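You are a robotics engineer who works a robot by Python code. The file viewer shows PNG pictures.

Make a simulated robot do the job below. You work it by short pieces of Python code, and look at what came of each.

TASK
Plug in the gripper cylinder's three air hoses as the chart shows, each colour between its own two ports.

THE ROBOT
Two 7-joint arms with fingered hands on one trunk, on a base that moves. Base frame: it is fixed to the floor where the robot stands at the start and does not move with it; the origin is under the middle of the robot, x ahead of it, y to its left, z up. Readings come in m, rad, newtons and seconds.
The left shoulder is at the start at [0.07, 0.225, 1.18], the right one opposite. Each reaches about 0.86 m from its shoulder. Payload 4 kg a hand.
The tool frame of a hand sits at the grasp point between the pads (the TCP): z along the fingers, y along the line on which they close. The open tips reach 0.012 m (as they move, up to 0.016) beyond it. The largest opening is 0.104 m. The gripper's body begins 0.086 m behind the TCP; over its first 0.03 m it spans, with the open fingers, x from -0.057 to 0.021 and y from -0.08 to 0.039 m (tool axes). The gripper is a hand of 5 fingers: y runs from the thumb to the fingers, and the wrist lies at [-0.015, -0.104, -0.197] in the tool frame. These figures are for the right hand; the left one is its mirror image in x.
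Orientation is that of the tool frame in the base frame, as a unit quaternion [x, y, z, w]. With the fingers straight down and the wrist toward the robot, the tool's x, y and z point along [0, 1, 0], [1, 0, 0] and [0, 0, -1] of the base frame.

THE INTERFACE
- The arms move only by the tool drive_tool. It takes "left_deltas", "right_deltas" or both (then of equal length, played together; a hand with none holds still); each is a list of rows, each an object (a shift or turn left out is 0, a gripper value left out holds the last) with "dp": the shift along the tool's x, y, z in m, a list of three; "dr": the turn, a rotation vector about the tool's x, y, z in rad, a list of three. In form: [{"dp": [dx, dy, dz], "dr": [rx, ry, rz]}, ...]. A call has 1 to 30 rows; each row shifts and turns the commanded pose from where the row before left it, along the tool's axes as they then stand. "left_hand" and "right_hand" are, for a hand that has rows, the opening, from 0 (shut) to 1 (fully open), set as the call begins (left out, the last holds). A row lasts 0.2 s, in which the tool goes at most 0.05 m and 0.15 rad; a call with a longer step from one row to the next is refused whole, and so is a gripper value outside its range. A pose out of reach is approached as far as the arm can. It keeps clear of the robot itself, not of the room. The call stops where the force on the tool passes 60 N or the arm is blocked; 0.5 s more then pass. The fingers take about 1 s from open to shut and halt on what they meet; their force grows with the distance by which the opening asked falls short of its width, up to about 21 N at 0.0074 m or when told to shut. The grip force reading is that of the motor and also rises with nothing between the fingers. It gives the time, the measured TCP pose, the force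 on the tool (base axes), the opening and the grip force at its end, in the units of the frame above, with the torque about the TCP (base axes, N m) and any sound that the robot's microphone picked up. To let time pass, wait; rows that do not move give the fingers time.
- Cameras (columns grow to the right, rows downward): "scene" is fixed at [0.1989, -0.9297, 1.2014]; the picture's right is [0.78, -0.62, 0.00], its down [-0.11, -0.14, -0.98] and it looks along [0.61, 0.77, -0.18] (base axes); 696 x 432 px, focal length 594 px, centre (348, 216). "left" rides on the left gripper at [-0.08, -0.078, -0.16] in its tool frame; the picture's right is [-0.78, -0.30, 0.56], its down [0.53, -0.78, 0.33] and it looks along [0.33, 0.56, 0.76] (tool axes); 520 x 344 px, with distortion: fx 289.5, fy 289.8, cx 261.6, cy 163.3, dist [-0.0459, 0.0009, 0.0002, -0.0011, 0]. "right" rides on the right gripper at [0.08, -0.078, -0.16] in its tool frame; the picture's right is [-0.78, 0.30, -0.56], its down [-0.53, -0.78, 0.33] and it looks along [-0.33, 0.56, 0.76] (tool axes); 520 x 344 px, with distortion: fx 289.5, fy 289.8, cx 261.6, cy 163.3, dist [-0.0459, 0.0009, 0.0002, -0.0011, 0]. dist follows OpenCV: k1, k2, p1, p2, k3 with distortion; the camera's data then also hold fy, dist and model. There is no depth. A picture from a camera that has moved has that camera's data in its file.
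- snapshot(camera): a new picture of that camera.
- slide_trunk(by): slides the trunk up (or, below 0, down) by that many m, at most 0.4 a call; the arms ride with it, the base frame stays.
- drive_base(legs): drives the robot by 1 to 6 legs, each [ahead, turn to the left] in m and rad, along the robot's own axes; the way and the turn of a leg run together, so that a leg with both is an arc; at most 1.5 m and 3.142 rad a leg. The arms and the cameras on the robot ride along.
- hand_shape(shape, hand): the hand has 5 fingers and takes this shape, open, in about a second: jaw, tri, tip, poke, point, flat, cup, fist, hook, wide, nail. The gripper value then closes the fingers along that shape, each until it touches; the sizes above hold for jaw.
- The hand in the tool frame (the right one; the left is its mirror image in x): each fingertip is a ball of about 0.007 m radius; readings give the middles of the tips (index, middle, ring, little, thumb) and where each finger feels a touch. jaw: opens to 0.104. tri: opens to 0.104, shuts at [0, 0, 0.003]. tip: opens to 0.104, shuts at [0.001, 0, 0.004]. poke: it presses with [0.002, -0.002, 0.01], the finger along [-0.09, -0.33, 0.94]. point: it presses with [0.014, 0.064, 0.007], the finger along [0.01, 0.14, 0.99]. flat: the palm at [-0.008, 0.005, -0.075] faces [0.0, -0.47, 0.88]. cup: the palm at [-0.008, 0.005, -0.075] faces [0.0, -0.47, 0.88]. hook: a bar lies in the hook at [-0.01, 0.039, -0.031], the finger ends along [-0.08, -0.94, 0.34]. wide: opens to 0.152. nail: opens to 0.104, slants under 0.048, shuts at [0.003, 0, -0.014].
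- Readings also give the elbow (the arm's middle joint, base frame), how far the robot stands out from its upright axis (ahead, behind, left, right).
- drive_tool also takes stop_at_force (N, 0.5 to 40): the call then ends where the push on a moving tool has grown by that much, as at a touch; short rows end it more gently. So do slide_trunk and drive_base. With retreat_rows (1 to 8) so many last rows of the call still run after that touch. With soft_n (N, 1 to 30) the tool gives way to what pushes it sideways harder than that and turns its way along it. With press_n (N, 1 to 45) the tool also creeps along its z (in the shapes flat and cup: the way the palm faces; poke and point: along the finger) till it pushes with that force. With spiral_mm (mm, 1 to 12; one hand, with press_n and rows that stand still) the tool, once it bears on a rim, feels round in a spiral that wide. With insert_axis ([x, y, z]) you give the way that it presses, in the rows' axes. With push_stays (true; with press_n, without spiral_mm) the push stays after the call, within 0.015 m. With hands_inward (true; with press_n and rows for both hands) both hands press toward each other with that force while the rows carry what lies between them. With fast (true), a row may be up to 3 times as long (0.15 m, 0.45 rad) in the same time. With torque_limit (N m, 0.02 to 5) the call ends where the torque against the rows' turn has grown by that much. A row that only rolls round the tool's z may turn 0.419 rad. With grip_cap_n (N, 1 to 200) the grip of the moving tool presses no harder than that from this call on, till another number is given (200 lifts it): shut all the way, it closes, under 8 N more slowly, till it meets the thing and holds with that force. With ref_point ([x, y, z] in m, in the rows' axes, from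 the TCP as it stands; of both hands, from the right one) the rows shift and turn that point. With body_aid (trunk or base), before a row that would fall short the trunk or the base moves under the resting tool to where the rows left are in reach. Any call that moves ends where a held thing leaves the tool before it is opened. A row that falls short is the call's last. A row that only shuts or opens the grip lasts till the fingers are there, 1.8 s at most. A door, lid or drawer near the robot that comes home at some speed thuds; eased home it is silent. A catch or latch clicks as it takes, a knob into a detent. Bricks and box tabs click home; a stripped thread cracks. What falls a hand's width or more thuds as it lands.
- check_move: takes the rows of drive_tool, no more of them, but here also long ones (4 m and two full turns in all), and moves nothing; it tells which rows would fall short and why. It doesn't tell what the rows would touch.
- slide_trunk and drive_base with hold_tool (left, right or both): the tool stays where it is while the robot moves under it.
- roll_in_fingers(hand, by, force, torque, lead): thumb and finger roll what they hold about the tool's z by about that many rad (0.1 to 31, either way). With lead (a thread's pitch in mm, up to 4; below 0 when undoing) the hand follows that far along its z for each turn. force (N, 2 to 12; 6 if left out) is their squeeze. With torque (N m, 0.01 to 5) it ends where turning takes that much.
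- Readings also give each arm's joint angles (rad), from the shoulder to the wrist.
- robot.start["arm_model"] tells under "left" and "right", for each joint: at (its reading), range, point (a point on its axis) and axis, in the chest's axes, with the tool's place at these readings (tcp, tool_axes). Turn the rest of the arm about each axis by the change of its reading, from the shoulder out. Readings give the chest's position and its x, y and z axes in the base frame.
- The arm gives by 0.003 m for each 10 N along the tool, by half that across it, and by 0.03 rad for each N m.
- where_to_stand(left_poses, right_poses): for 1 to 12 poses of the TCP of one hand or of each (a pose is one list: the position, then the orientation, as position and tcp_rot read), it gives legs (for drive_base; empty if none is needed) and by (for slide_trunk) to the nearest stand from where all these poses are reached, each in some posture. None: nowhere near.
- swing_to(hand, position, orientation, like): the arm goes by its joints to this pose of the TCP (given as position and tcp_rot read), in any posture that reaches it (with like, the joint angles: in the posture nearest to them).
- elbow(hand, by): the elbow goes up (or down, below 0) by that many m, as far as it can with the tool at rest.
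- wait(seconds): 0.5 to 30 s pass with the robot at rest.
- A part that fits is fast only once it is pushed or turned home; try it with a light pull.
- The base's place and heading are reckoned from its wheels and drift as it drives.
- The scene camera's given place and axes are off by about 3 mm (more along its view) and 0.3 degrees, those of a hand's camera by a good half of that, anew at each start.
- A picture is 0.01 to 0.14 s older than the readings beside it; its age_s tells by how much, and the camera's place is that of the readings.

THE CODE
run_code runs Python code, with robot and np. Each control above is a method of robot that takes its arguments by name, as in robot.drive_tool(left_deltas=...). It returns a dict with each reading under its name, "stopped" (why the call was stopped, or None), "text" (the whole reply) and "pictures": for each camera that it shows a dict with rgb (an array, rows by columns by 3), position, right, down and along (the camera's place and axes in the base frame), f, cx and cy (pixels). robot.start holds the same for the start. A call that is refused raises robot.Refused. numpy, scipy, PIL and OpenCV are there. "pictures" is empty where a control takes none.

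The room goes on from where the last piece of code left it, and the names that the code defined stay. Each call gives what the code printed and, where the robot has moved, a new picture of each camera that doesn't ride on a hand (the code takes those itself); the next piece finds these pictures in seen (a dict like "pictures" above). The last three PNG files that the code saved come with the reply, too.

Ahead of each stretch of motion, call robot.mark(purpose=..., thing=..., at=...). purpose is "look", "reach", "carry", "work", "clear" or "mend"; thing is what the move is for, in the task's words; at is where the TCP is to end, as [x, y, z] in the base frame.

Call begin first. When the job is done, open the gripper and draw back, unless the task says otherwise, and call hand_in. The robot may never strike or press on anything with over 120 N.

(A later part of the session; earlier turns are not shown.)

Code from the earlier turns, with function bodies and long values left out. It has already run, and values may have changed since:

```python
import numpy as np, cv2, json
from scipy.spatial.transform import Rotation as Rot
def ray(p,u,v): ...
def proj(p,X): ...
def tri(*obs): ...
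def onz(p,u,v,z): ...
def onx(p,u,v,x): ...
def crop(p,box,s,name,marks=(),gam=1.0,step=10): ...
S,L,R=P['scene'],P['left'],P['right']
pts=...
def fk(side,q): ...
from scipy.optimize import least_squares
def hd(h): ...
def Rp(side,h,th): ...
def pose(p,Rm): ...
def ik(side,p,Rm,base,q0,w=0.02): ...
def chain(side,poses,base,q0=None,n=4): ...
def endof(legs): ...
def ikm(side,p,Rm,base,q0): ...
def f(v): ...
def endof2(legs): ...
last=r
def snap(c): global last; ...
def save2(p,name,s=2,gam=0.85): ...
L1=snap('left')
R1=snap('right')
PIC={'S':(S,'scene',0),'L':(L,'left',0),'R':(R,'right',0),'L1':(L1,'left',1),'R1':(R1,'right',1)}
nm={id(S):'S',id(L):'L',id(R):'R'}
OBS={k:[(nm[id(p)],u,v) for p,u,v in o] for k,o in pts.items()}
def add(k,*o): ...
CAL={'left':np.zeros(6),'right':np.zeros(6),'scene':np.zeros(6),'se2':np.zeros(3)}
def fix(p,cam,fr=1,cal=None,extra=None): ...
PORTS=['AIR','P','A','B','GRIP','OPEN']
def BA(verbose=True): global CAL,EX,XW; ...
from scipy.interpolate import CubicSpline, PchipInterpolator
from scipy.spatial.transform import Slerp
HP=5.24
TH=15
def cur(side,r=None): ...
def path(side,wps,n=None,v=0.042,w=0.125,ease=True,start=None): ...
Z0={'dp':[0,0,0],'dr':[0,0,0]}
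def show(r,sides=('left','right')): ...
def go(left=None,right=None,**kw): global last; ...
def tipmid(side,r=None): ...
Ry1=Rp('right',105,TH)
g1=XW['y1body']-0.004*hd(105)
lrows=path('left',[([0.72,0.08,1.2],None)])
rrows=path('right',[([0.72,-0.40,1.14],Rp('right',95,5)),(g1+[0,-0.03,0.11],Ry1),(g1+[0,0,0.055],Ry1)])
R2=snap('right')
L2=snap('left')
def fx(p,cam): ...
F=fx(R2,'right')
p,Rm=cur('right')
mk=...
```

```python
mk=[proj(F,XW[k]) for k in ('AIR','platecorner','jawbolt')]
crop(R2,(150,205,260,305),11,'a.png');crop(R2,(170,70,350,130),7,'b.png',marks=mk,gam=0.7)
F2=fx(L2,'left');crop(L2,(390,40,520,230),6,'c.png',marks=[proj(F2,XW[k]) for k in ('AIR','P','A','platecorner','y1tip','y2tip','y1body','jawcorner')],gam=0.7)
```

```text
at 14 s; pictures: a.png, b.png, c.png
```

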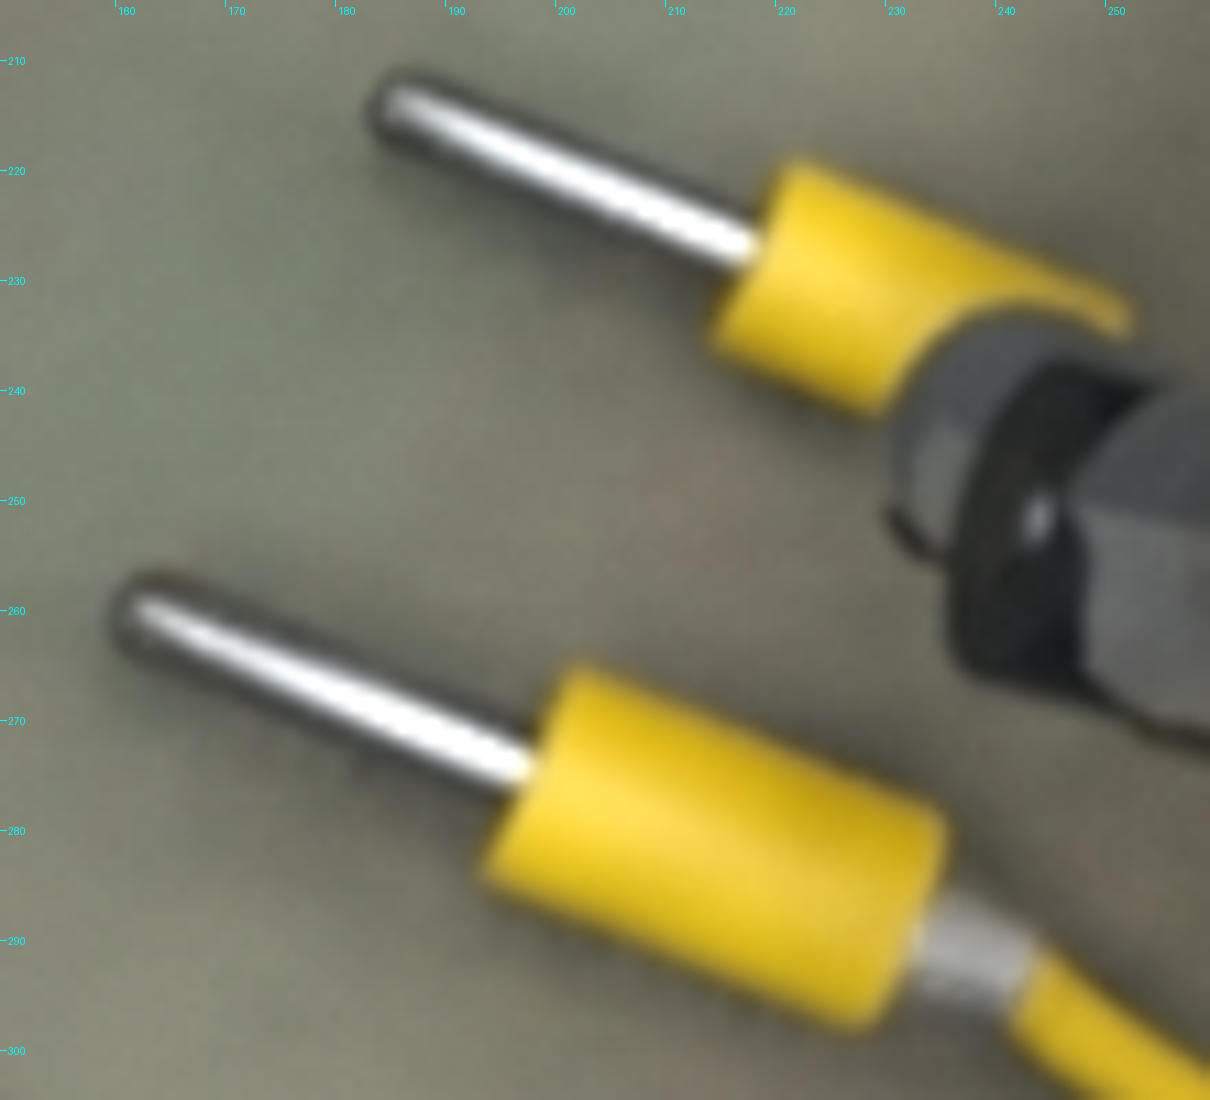

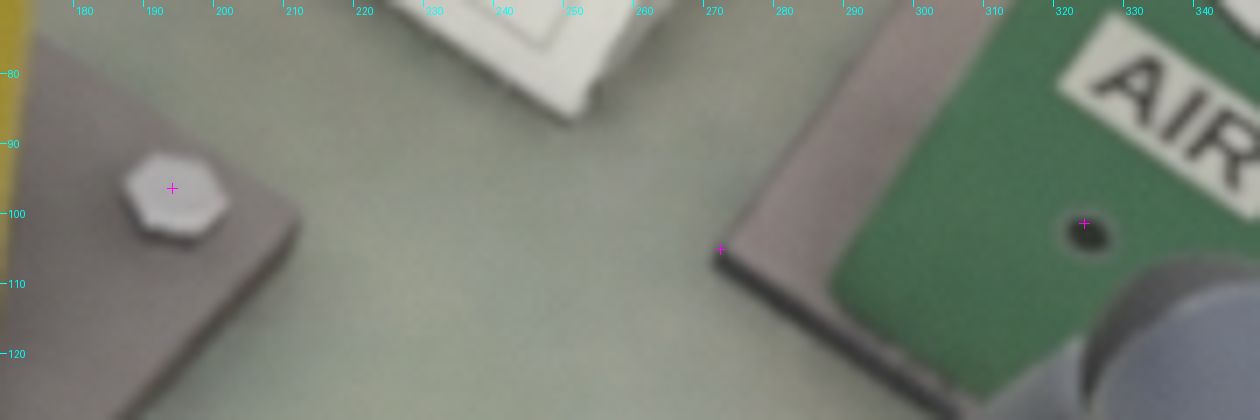

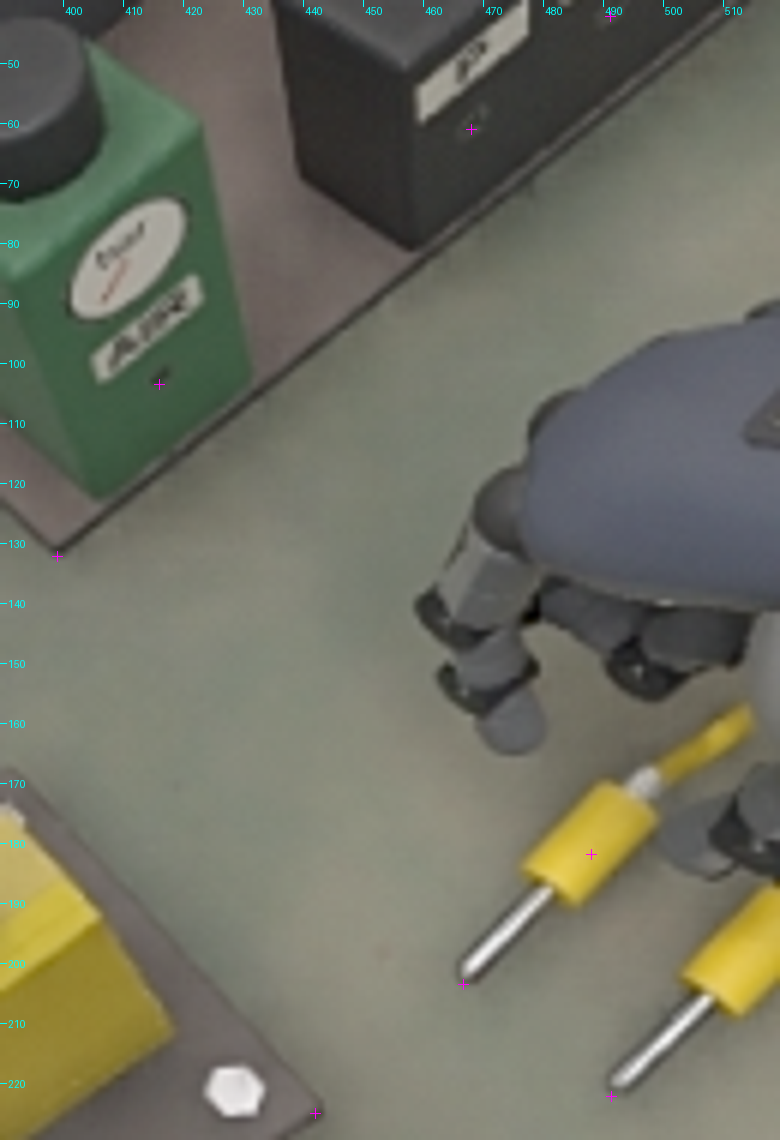

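```python
PIC['R2']=(R2,'right',1);PIC['L2']=(L2,'left',1)
add('AIR',('R2',324.9,102.9),('L2',416.2,102.0));add('P',('L2',468.2,59.5));add('jawbolt',('R2',194.5,97.3))
add('platecorner',('R2',272,105.5),('L2',399.2,130.5))
add('y1tip',('R2',183.0,213.2),('L2',466.0,203.0));add('y1body',('R2',233.2,234.0),('L2',487.8,180.0))
add('y2tip',('R2',159.6,259.0),('L2',491.0,221.3));add('y2body',('R2',214.8,281.4))
OBS.pop('jawcorner')
BA()
def FP(n): return fix(*PIC[n],extra=EX[n])
print(EX)
F=FP('R2');za=0.858
a={k:onz(F,*uv,za) for k,uv in dict(t1=(183,213.2),f1=(217.9,227.5),t2=(159.6,259),f2=(197.6,274.6),r2=(232.3,288.7),c2=(243,293.7),e1=(202.3,264.7),e2=(193,284.3)).items()}
print(a);N=np.linalg.norm
print('pin',N(a['t2']-a['f2']),N(a['t1']-a['f1']),'body',N(a['f2']-a['r2']),'collar',N(a['r2']-a['c2']),'dia~',N(a['e1']-a['e2'])*np.cos(np.radians(17)))
d=a['t1']-a['f1'];print(np.degrees(np.arctan2(d[1],d[0])));d=a['t2']-a['r2'];print(np.degrees(np.arctan2(d[1],d[0])))
```

```text
face heading 5.226514152992199 {'left': array([ 0.0007,  0.0008,  0.0013, -0.0008, -0.0001, -0.002 ]), 'right': array([ 0.0023, -0.    , -0.0034, -0.0028, -0.0001,  0.0009]), 'scene': array([ 0.0016,  0.0024,  0.0045, -0.0046,  0.0028, -0.0003]), 'se2': array([ 0.0039, -0.0047, -0.0044])}
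AIR [ 0.894  -0.101   0.9005]
P [ 0.9031 -0.1987  0.9006]
A [ 0.9069 -0.2405  0.9005]
B [ 0.9107 -0.2824  0.9005]
GRIP [ 0.9188 -0.3706  0.9005]
OPEN [ 0.9304 -0.4982  0.9005]
y1tip [ 0.732  -0.0645  0.8586]
y1body [ 0.7434 -0.1065  0.8606]
y2tip [ 0.6948 -0.0741  0.8574]
y2body [ 0.7056 -0.1163  0.8603]
nut1 [ 0.8505 -0.3092  0.8703]
nut2 [0.5679 0.065  0.8703]
r2tip [0.561  0.3254 0.8586]
r1tip [0.5983 0.3338 0.8591]
barhole [ 0.6406 -0.1579  0.8614]
b1collar [ 0.8679 -0.4498  0.861 ]
b2collar [ 0.8317 -0.4652  0.8597]
platecorner [ 0.8914 -0.0576  0.8548]
b1tip [ 0.894  -0.5065  0.8583]
b2tip [ 0.8578 -0.5222  0.8592]
b1body [ 0.8756 -0.4665  0.8585]
b2body [ 0.8397 -0.4821  0.8579]
plateR [ 0.9368 -0.5477  0.8557]
cylc1 [ 0.9188 -0.3537  0.9373]
cylc2 [ 0.9346 -0.5156  0.9376]
cylc3 [ 0.9869 -0.3478  0.9387]
cylc4 [ 1.003  -0.5099  0.9374]
valveFL [ 0.9032 -0.1804  0.9416]
jawbolt [0.825  0.0021 0.8657]
{'S': array([ 0.    ,  0.    ,  0.    , -0.0001,  0.0001, -0.    ]), 'L': array([-0.    ,  0.0001, -0.0001, -0.0003, -0.    , -0.0001]), 'R': array([ 0.0001, -0.    , -0.    , -0.0001,  0.    ,  0.0004]), 'L1': array([-0.0001, -0.0004,  0.0001,  0.002 , -0.0001, -0.0003]), 'R1': array([-0.0001,  0.0002, -0.0001, -0.0003, -0.0003, -0.0004]), 'R2': array([ 0.0001, -0.0002, -0.    ,  0.0002,  0.0003,  0.    ]), 'L2': array([ 0.0002,  0.0004,  0.0001, -0.001 ,  0.0002,  0.0003])}
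{'t1': array([ 0.7321, -0.0643,  0.858 ]), 'f1': array([ 0.7407, -0.0935,  0.858 ]), 't2': array([ 0.6945, -0.0741,  0.858 ]), 'f2': array([ 0.7025, -0.1033,  0.858 ]), 'r2': array([ 0.7099, -0.1308,  0.858 ]), 'c2': array([ 0.7119, -0.1398,  0.858 ]), 'e1': array([ 0.7102, -0.1016,  0.858 ]), 'e2': array([ 0.6952, -0.1048,  0.858 ])}
pin 0.03024291060163537 0.03044845422350885 body 0.028543651806950857 collar 0.009183186157933234 dia~ 0.014632179558618591
106.53303891935934
105.17560647532981
at 14 s; pictures: none, as the robot has not moved
```

```python
OFF={'right':np.array([0.0,-0.0006,0.004]),'left':np.array([0.0,-0.0006,0.004])}
Ry1=Rp('right',106,TH);g1=np.array([0.7438,-0.1068,0.8585])-0.004*hd(106)
t1=g1-Ry1@OFF['right']
go(right=path('right',[(t1+[0,0,0.007],Ry1)],v=0.02))
go(right=path('right',[(t1+[0,0,-0.003],Ry1)],v=0.002,ease=False),stop_at_force=2.5)
p,Rm=cur('right');print('tipmid',p+Rm@tipmid('right'))
R3=snap('right');crop(R3,(170,140,330,290),7,'a.png');S3=snap('scene');crop(S3,(240,260,330,330),12,'b.png')
```

```text
t 15.7 stopped None
right p [0.7468, -0.1108, 0.8702] F [-0.5, -0.3, 0.1] T [-0.01, -0.01, 0.02] open 0.0284 grip 0.1 
  q [1.196, 0.007, -1.527, 1.517, -2.496, 1.148, -1.766] tips [-0.0003, 0.0197, 0.0039] [-0.0006, -0.0222, 0.0031]
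  >> right joints allow a turn about the tool's z of: [1.047, -0.873]
t 17.5 stopped stopped in row 6 (right hand): the force on the tool changed by as much as was asked; the commanded pose now lies on the row's line, as far along as the tool got
right p [0.7449, -0.1114, 0.8622] F [-0.1, 0.3, 0.7] T [-0.04, -0.02, 0.03] open 0.0284 grip 0.1 
  q [1.185, 0.01, -1.538, 1.513, -2.508, 1.136, -1.759] tips [-0.0003, 0.0197, 0.0039] [-0.0006, -0.0222, 0.0031]
  >> right_touch: [-, -, -, -, [-0.0059, -0.0239, 0.0108]]
  >> right joints allow a turn about the tool's z of: [1.047, -0.873]
  >> stopped in row 6 (right hand): the force on the tool changed by as much as was asked; the commanded pose now lies on the row's line, as far along as the tool got
tipmid [ 0.7436 -0.1113  0.8587]
at 18 s; pictures: scene, a.png, b.png
```

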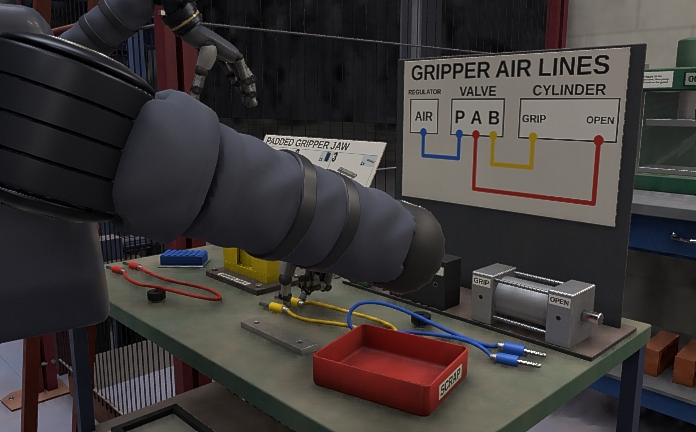

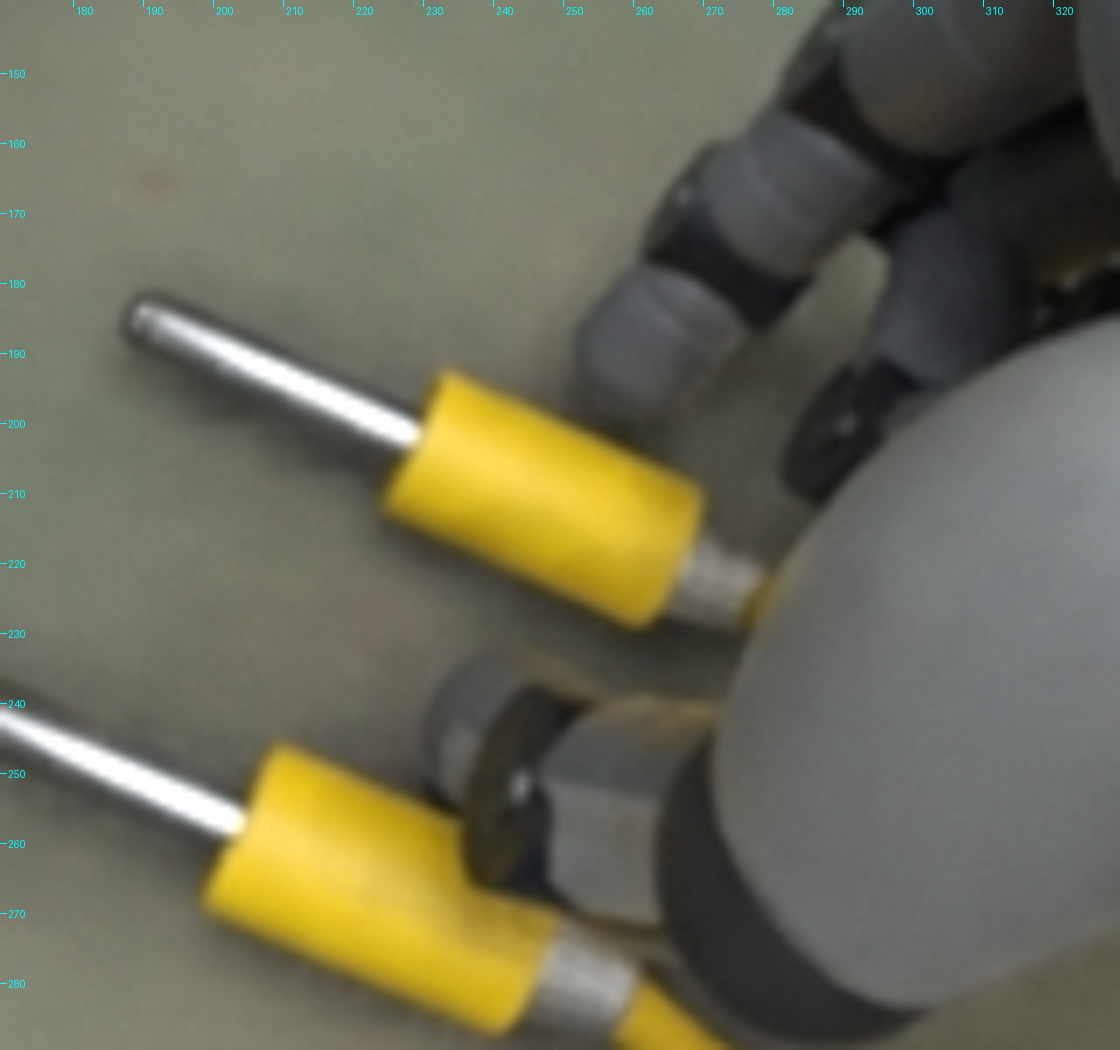

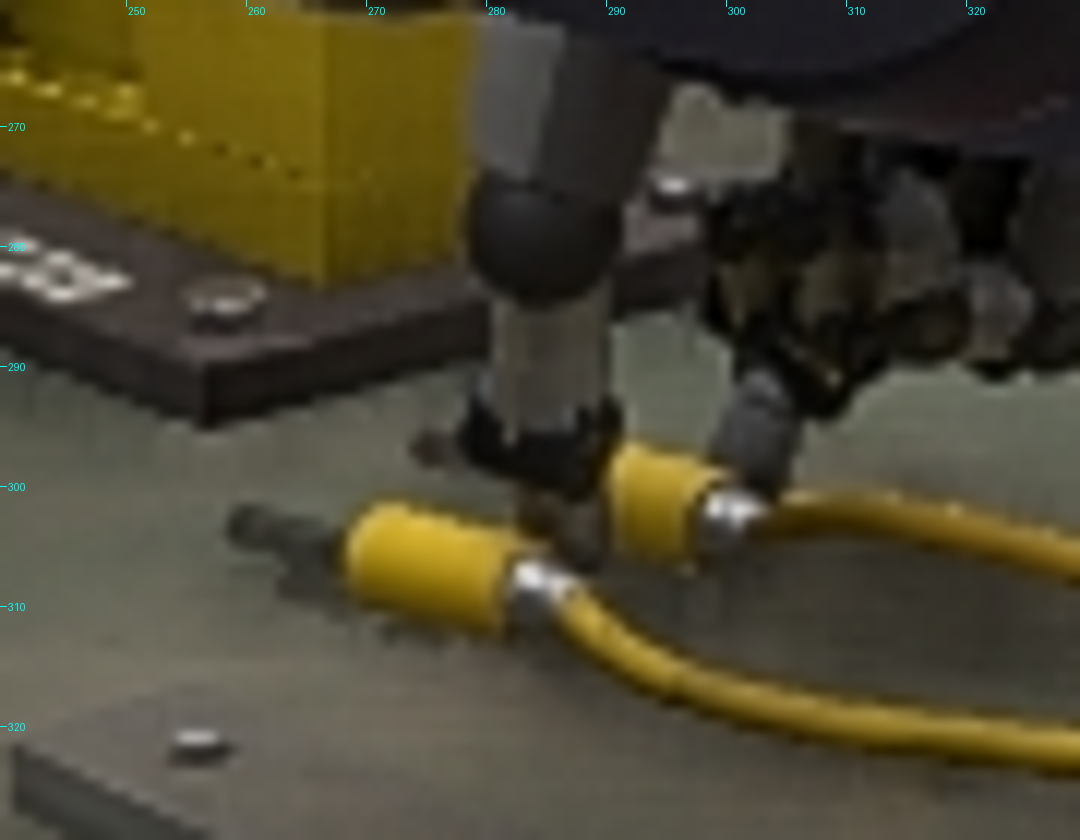

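```python
go(right=[Z0],right_hand=0.0)
R4=snap('right');crop(R4,(170,150,310,260),8,'a.png');S4=snap('scene');crop(S4,(240,260,330,330),12,'b.png')
```

```text
t 19.2 stopped None
right p [0.745, -0.1115, 0.8626] F [0.1, -1.2, 2.1] T [0.03, 0.0, 0.05] open 0.0086 grip 9.4 
  q [1.185, 0.01, -1.538, 1.513, -2.51, 1.136, -1.759] tips [0.0018, 0.0118, 0.0041] [-0.0004, -0.0126, 0.0038]
  >> left_mean force: [0.03, 0.01, -0.08]
  >> right_mean force: [-0.18, 0.11, 1.41]
  >> right_touch: [[0.0009, 0.006, 0.0039], -, -, -, [0.0007, -0.008, 0.0037]]
  >> right joints allow a turn about the tool's z of: [1.047, -0.873]
at 19 s; pictures: scene, a.png, b.png
```

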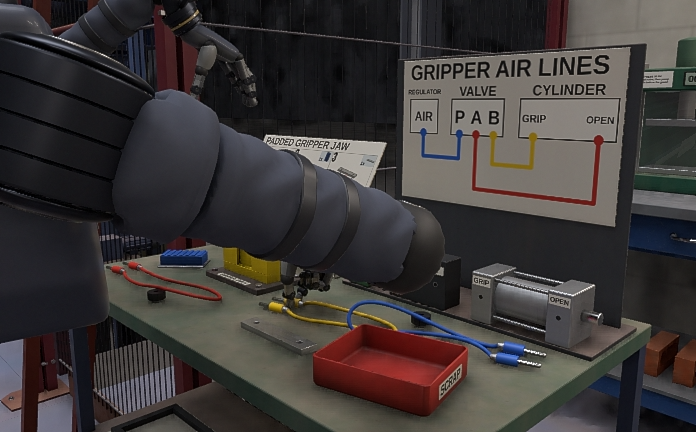

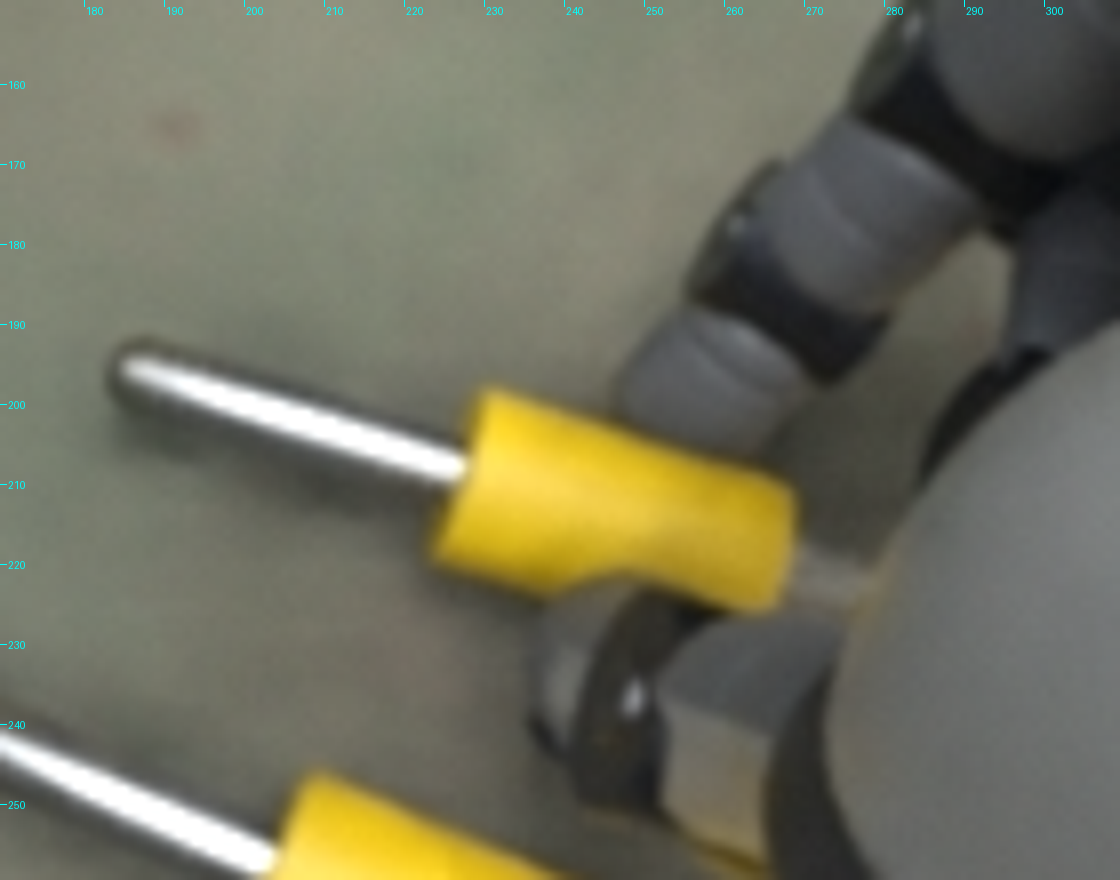

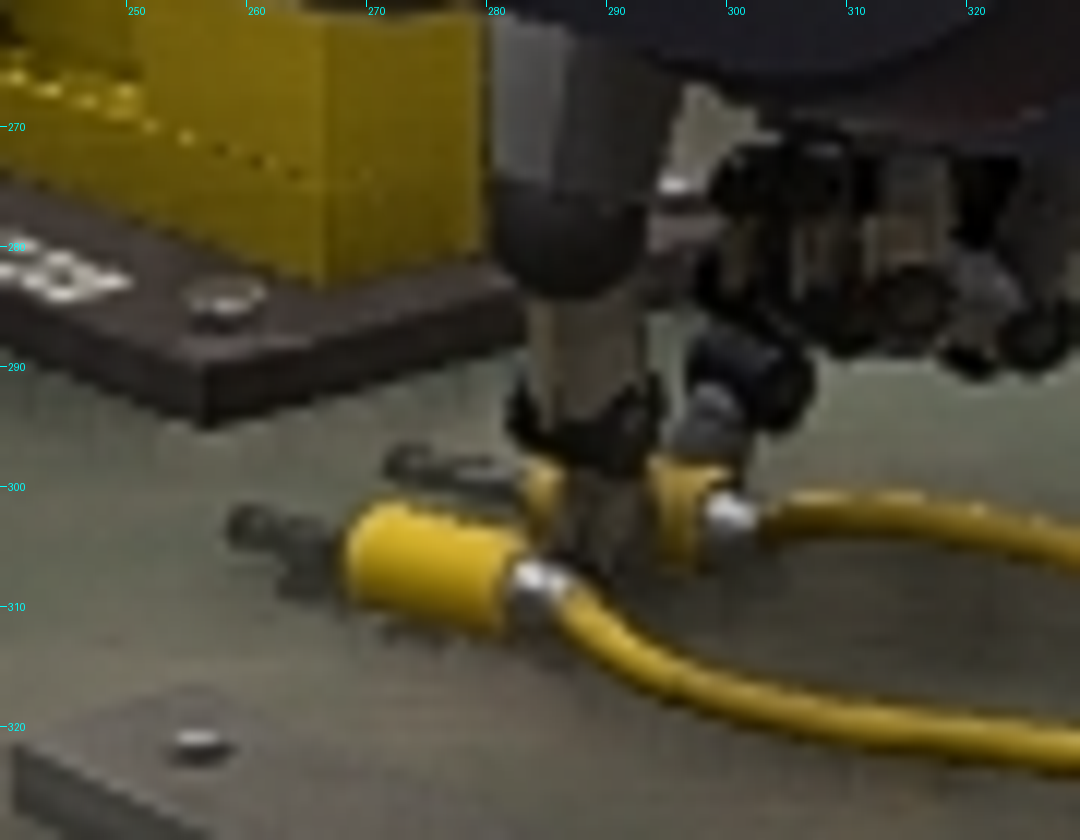

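```python
nrm=hd(HP)
Rins=Rp('right',HP-7,TH)
pre=XW['GRIP']-nrm*(0.0475+0.025)+[0,0,0.006]
robot.mark(purpose='carry',thing='yellow hose plug to GRIP',at=list(map(float,XW['GRIP']-nrm*0.02)))
p,Rm=cur('right')
rows=path('right',[(p+[0.002,-0.003,0.025],Rm),([0.79,-0.17,0.925],Rp('right',65,TH)),([0.835,-0.27,0.928],Rp('right',22,TH)),(pre,Rins)],v=0.025,w=0.11)
print(len(rows),robot.check_move(right_deltas=rows)['text'])
go(right=rows)
R5=snap('right');save2(R5,'a.png');crop(R5,(130,130,300,260),7,'b.png',marks=[proj(fx(R5,'right'),XW['GRIP'])]);S5=snap('scene');crop(S5,(380,250,540,350),8,'c.png',gam=0.7)
```

```text
21 every row is in reach
right fingertips at the last pose, as now bent (base frame): [[0.849, -0.389, 0.903], [0.824, -0.374, 0.955], [0.808, -0.37, 0.959], [0.795, -0.368, 0.962], [0.848, -0.365, 0.904]]
t 23.9 stopped None
right p [0.847, -0.3783, 0.9065] F [0.1, 0.4, 0.2] T [-0.03, 0.01, -0.02] open 0.0089 grip 9.9 
  q [1.511, 0.073, -1.761, 1.216, -2.046, 1.871, -0.379] tips [0.0018, 0.0118, 0.0041] [0.0021, -0.0133, 0.0038]
  >> right_touch: [[0.0009, 0.0056, 0.0054], -, -, -, [0.0012, -0.0079, 0.0043]]
  >> right joints allow a turn about the tool's z of: [4.014, -2.618]
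at 24 s; pictures: scene, a.png, b.png, c.png
```

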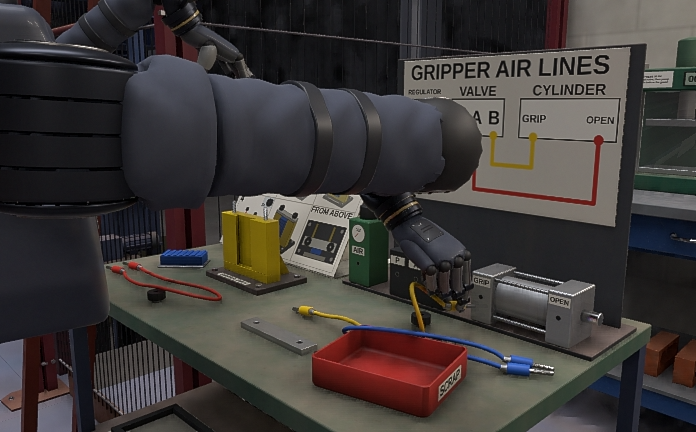

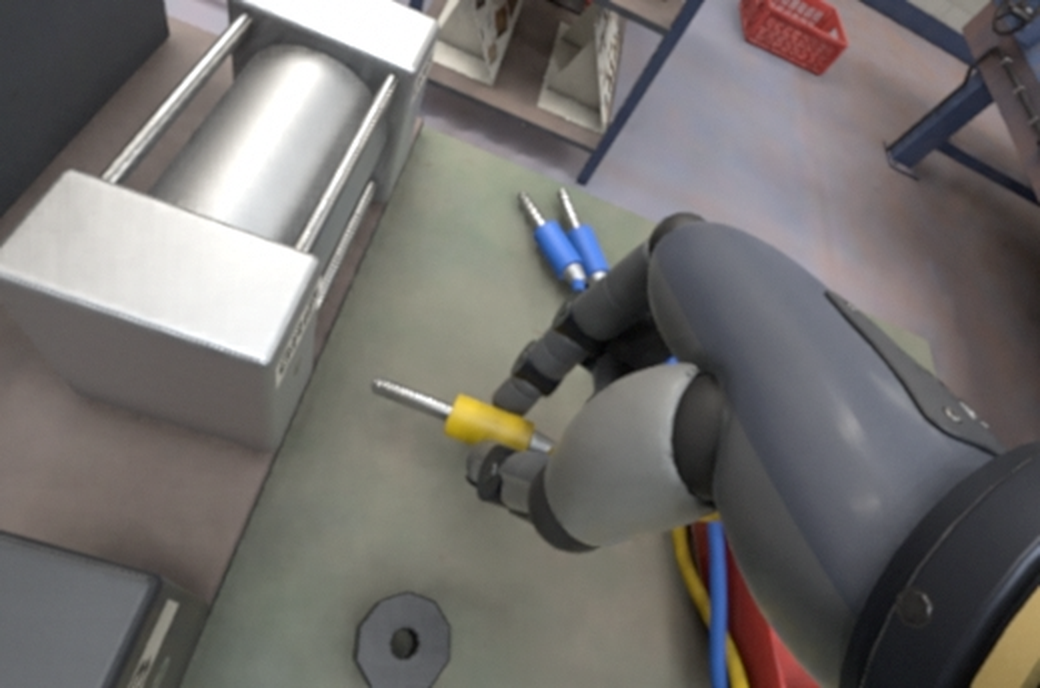

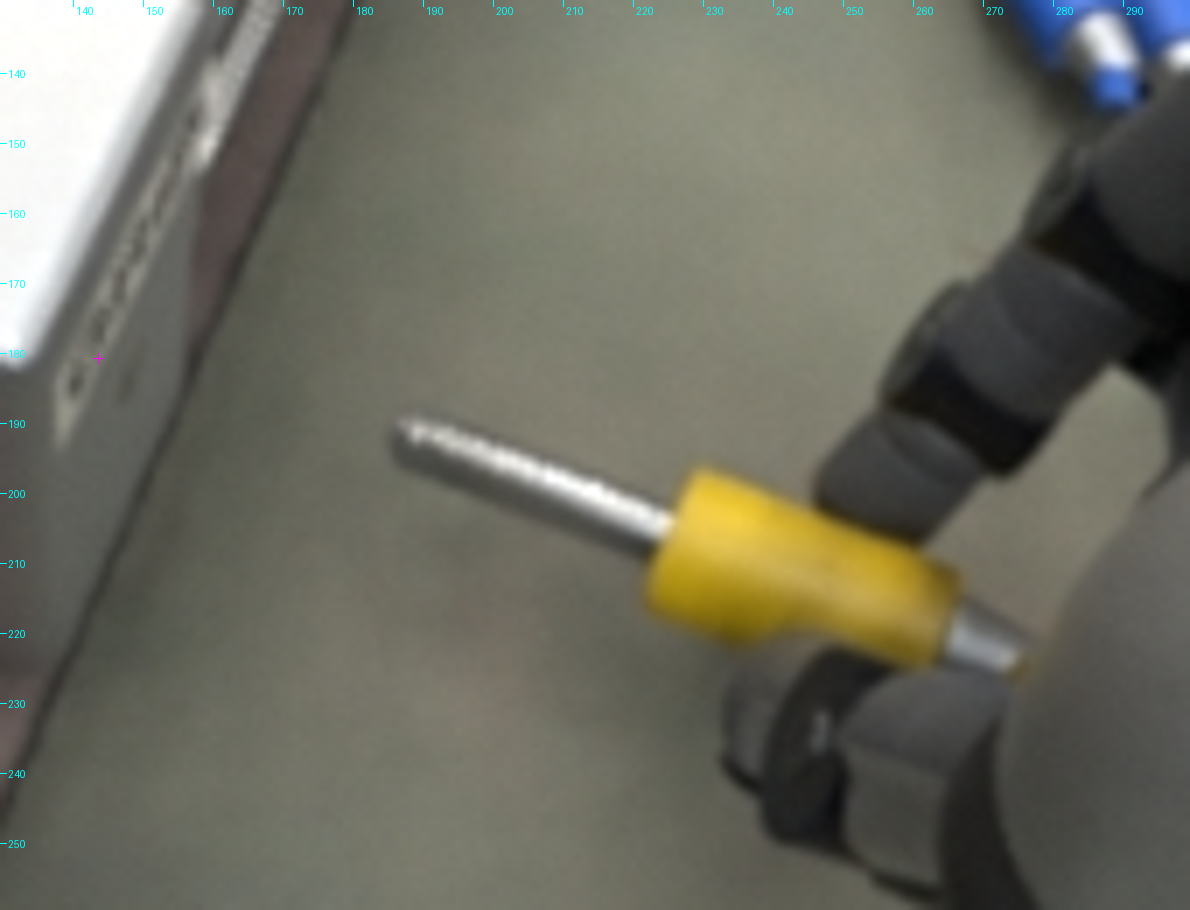

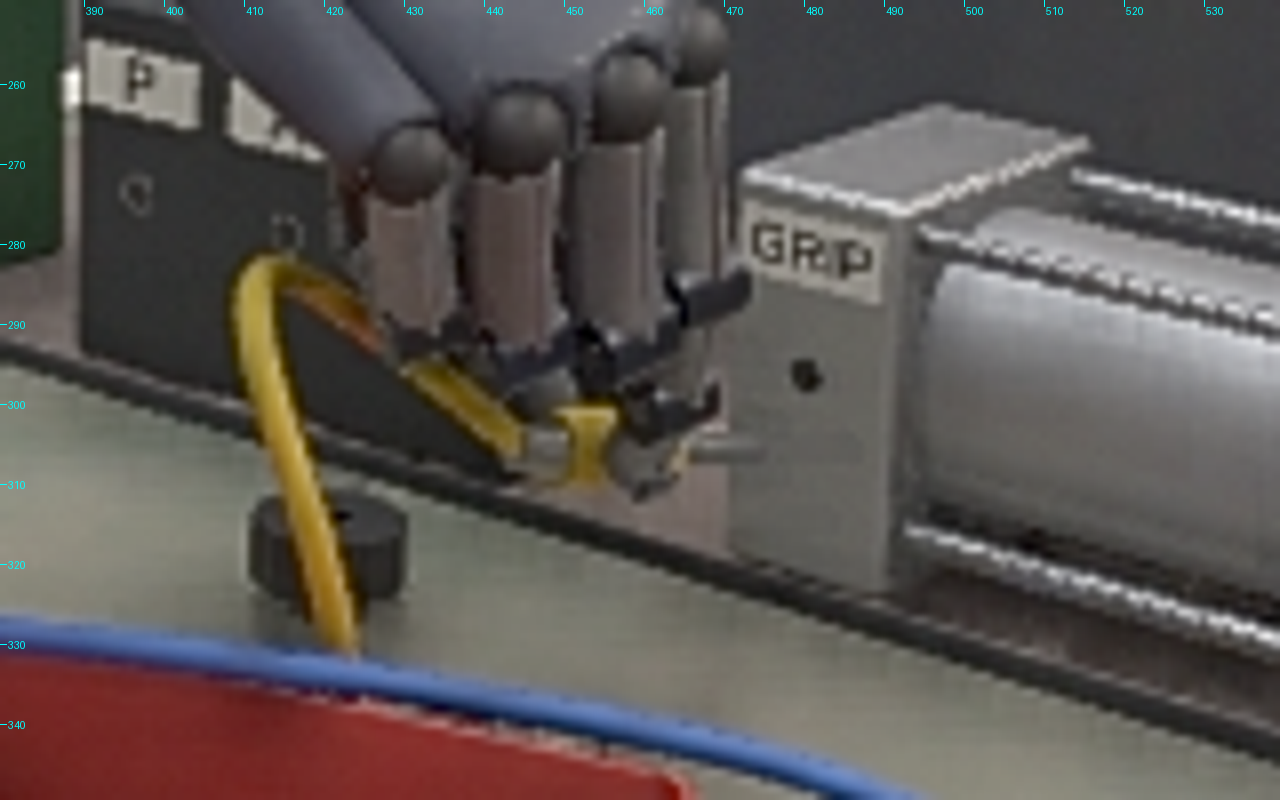

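```python
def avg(cam,n=6):
    ps=[snap(cam) for _ in range(n)];q=dict(ps[-1]);q['rgb']=np.mean([a['rgb'].astype(float) for a in ps],0).round().astype(np.uint8);return q
S5=avg('scene');R5=avg('right')
crop(S5,(435,280,495,320),22,'a.png',gam=0.8,step=5)
F=fx(R5,'right')
crop(R5,(0,0,230,230),5,'b.png',marks=[proj(F,XW[k]) for k in ('GRIP','cylc1','cylc2','cylc3','cylc4','OPEN','plateR')])
crop(S5,(230,270,570,420),4,'c.png',gam=0.8)
print(proj(F,XW['nut1']))
```

```text
[198.1581 319.1937]
at 24 s; pictures: a.png, b.png, c.png
```

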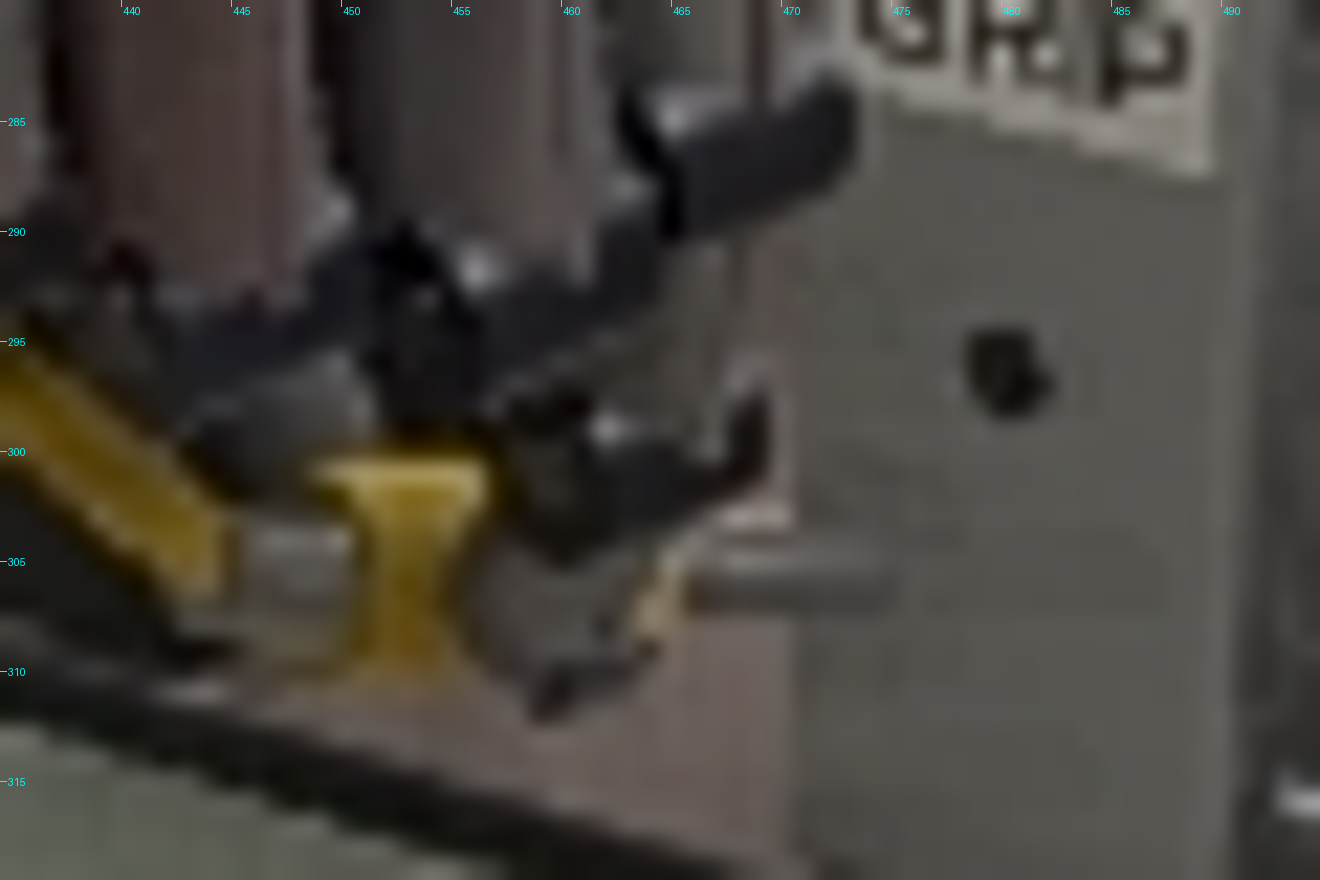

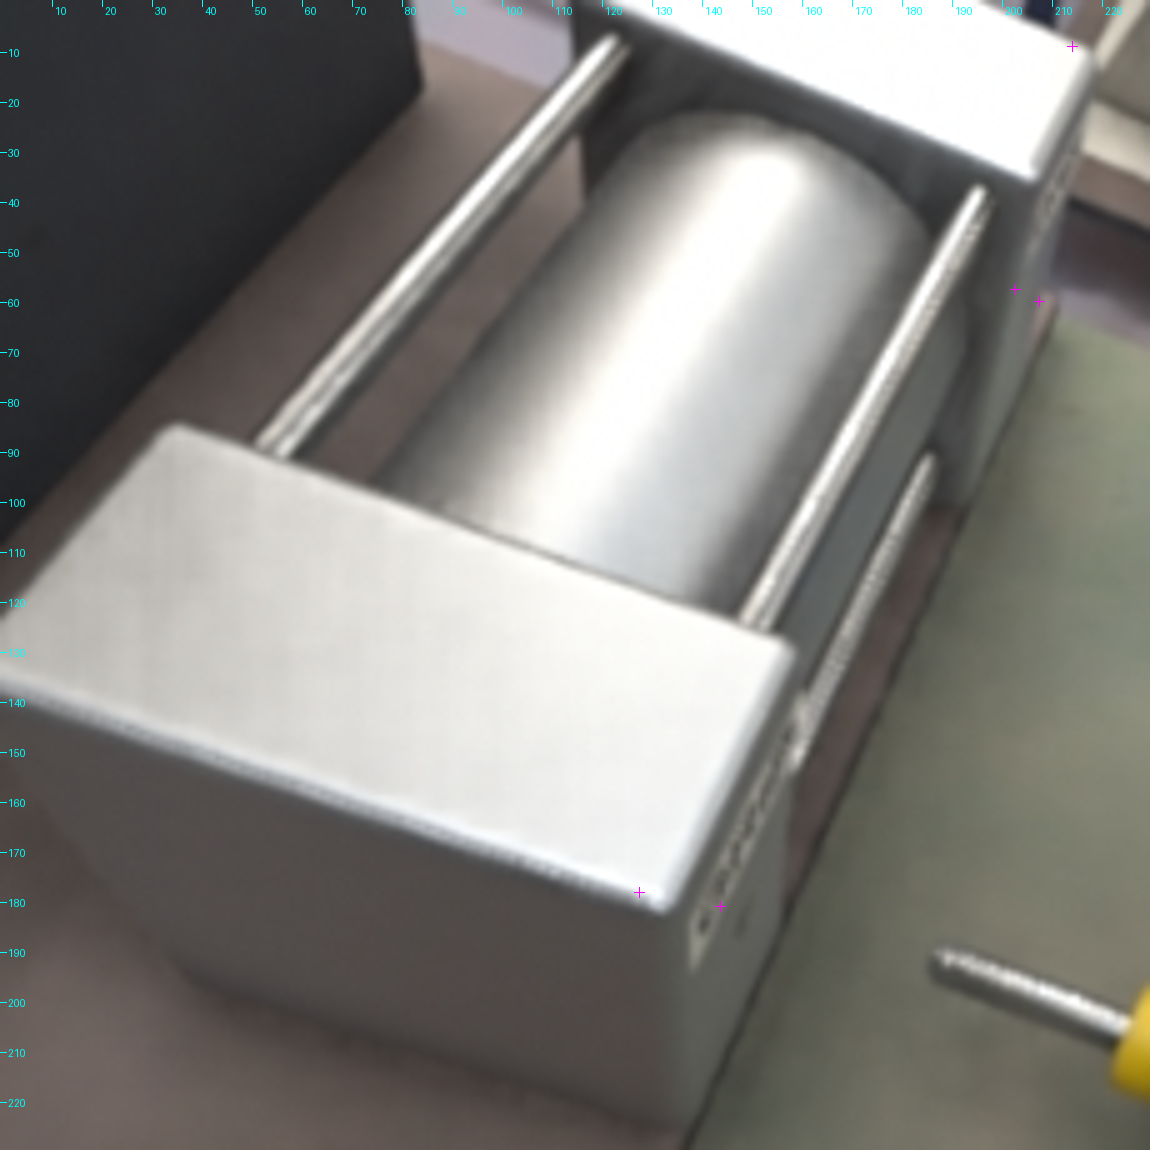

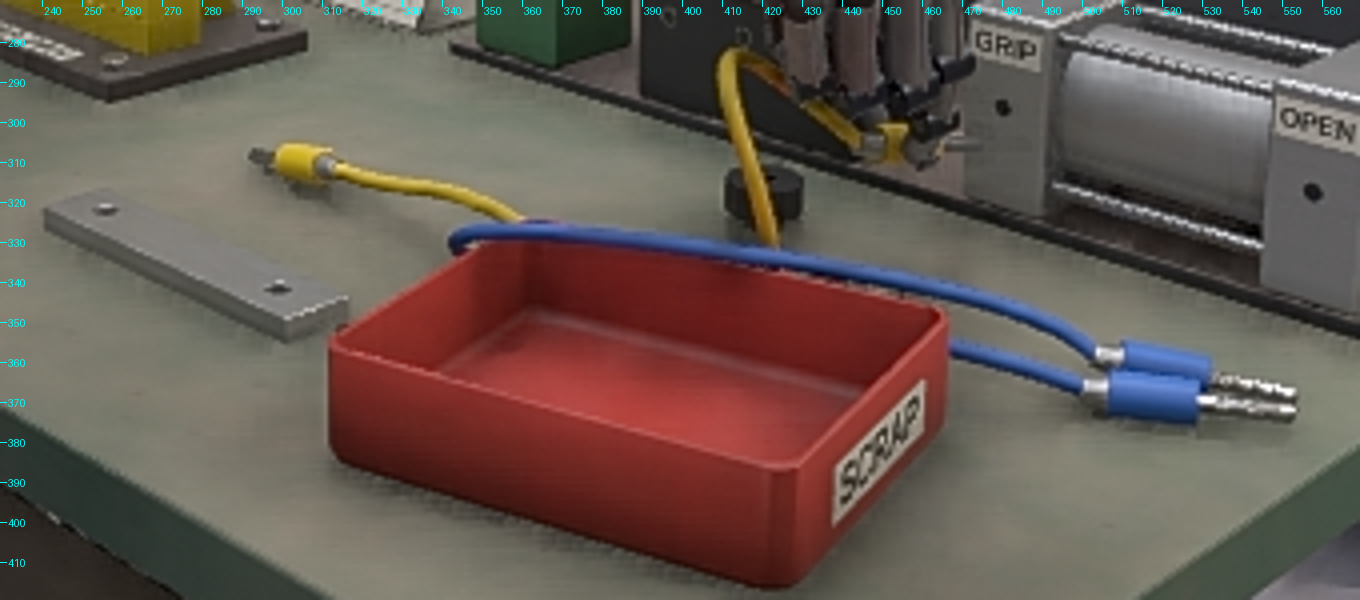

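```python
crop(R5,(135,170,285,235),9,'a.png',gam=0.8,step=5)
crop(R5,(170,290,240,344),10,'b.png',gam=0.8)
d=np.abs(S5['rgb'].astype(int)-S['rgb'].astype(int)).sum(2).clip(0,255).astype(np.uint8)
crop(np.dstack([d]*3),(230,270,570,420),4,'c.png')
```

```text
at 24 s; pictures: a.png, b.png, c.png
```

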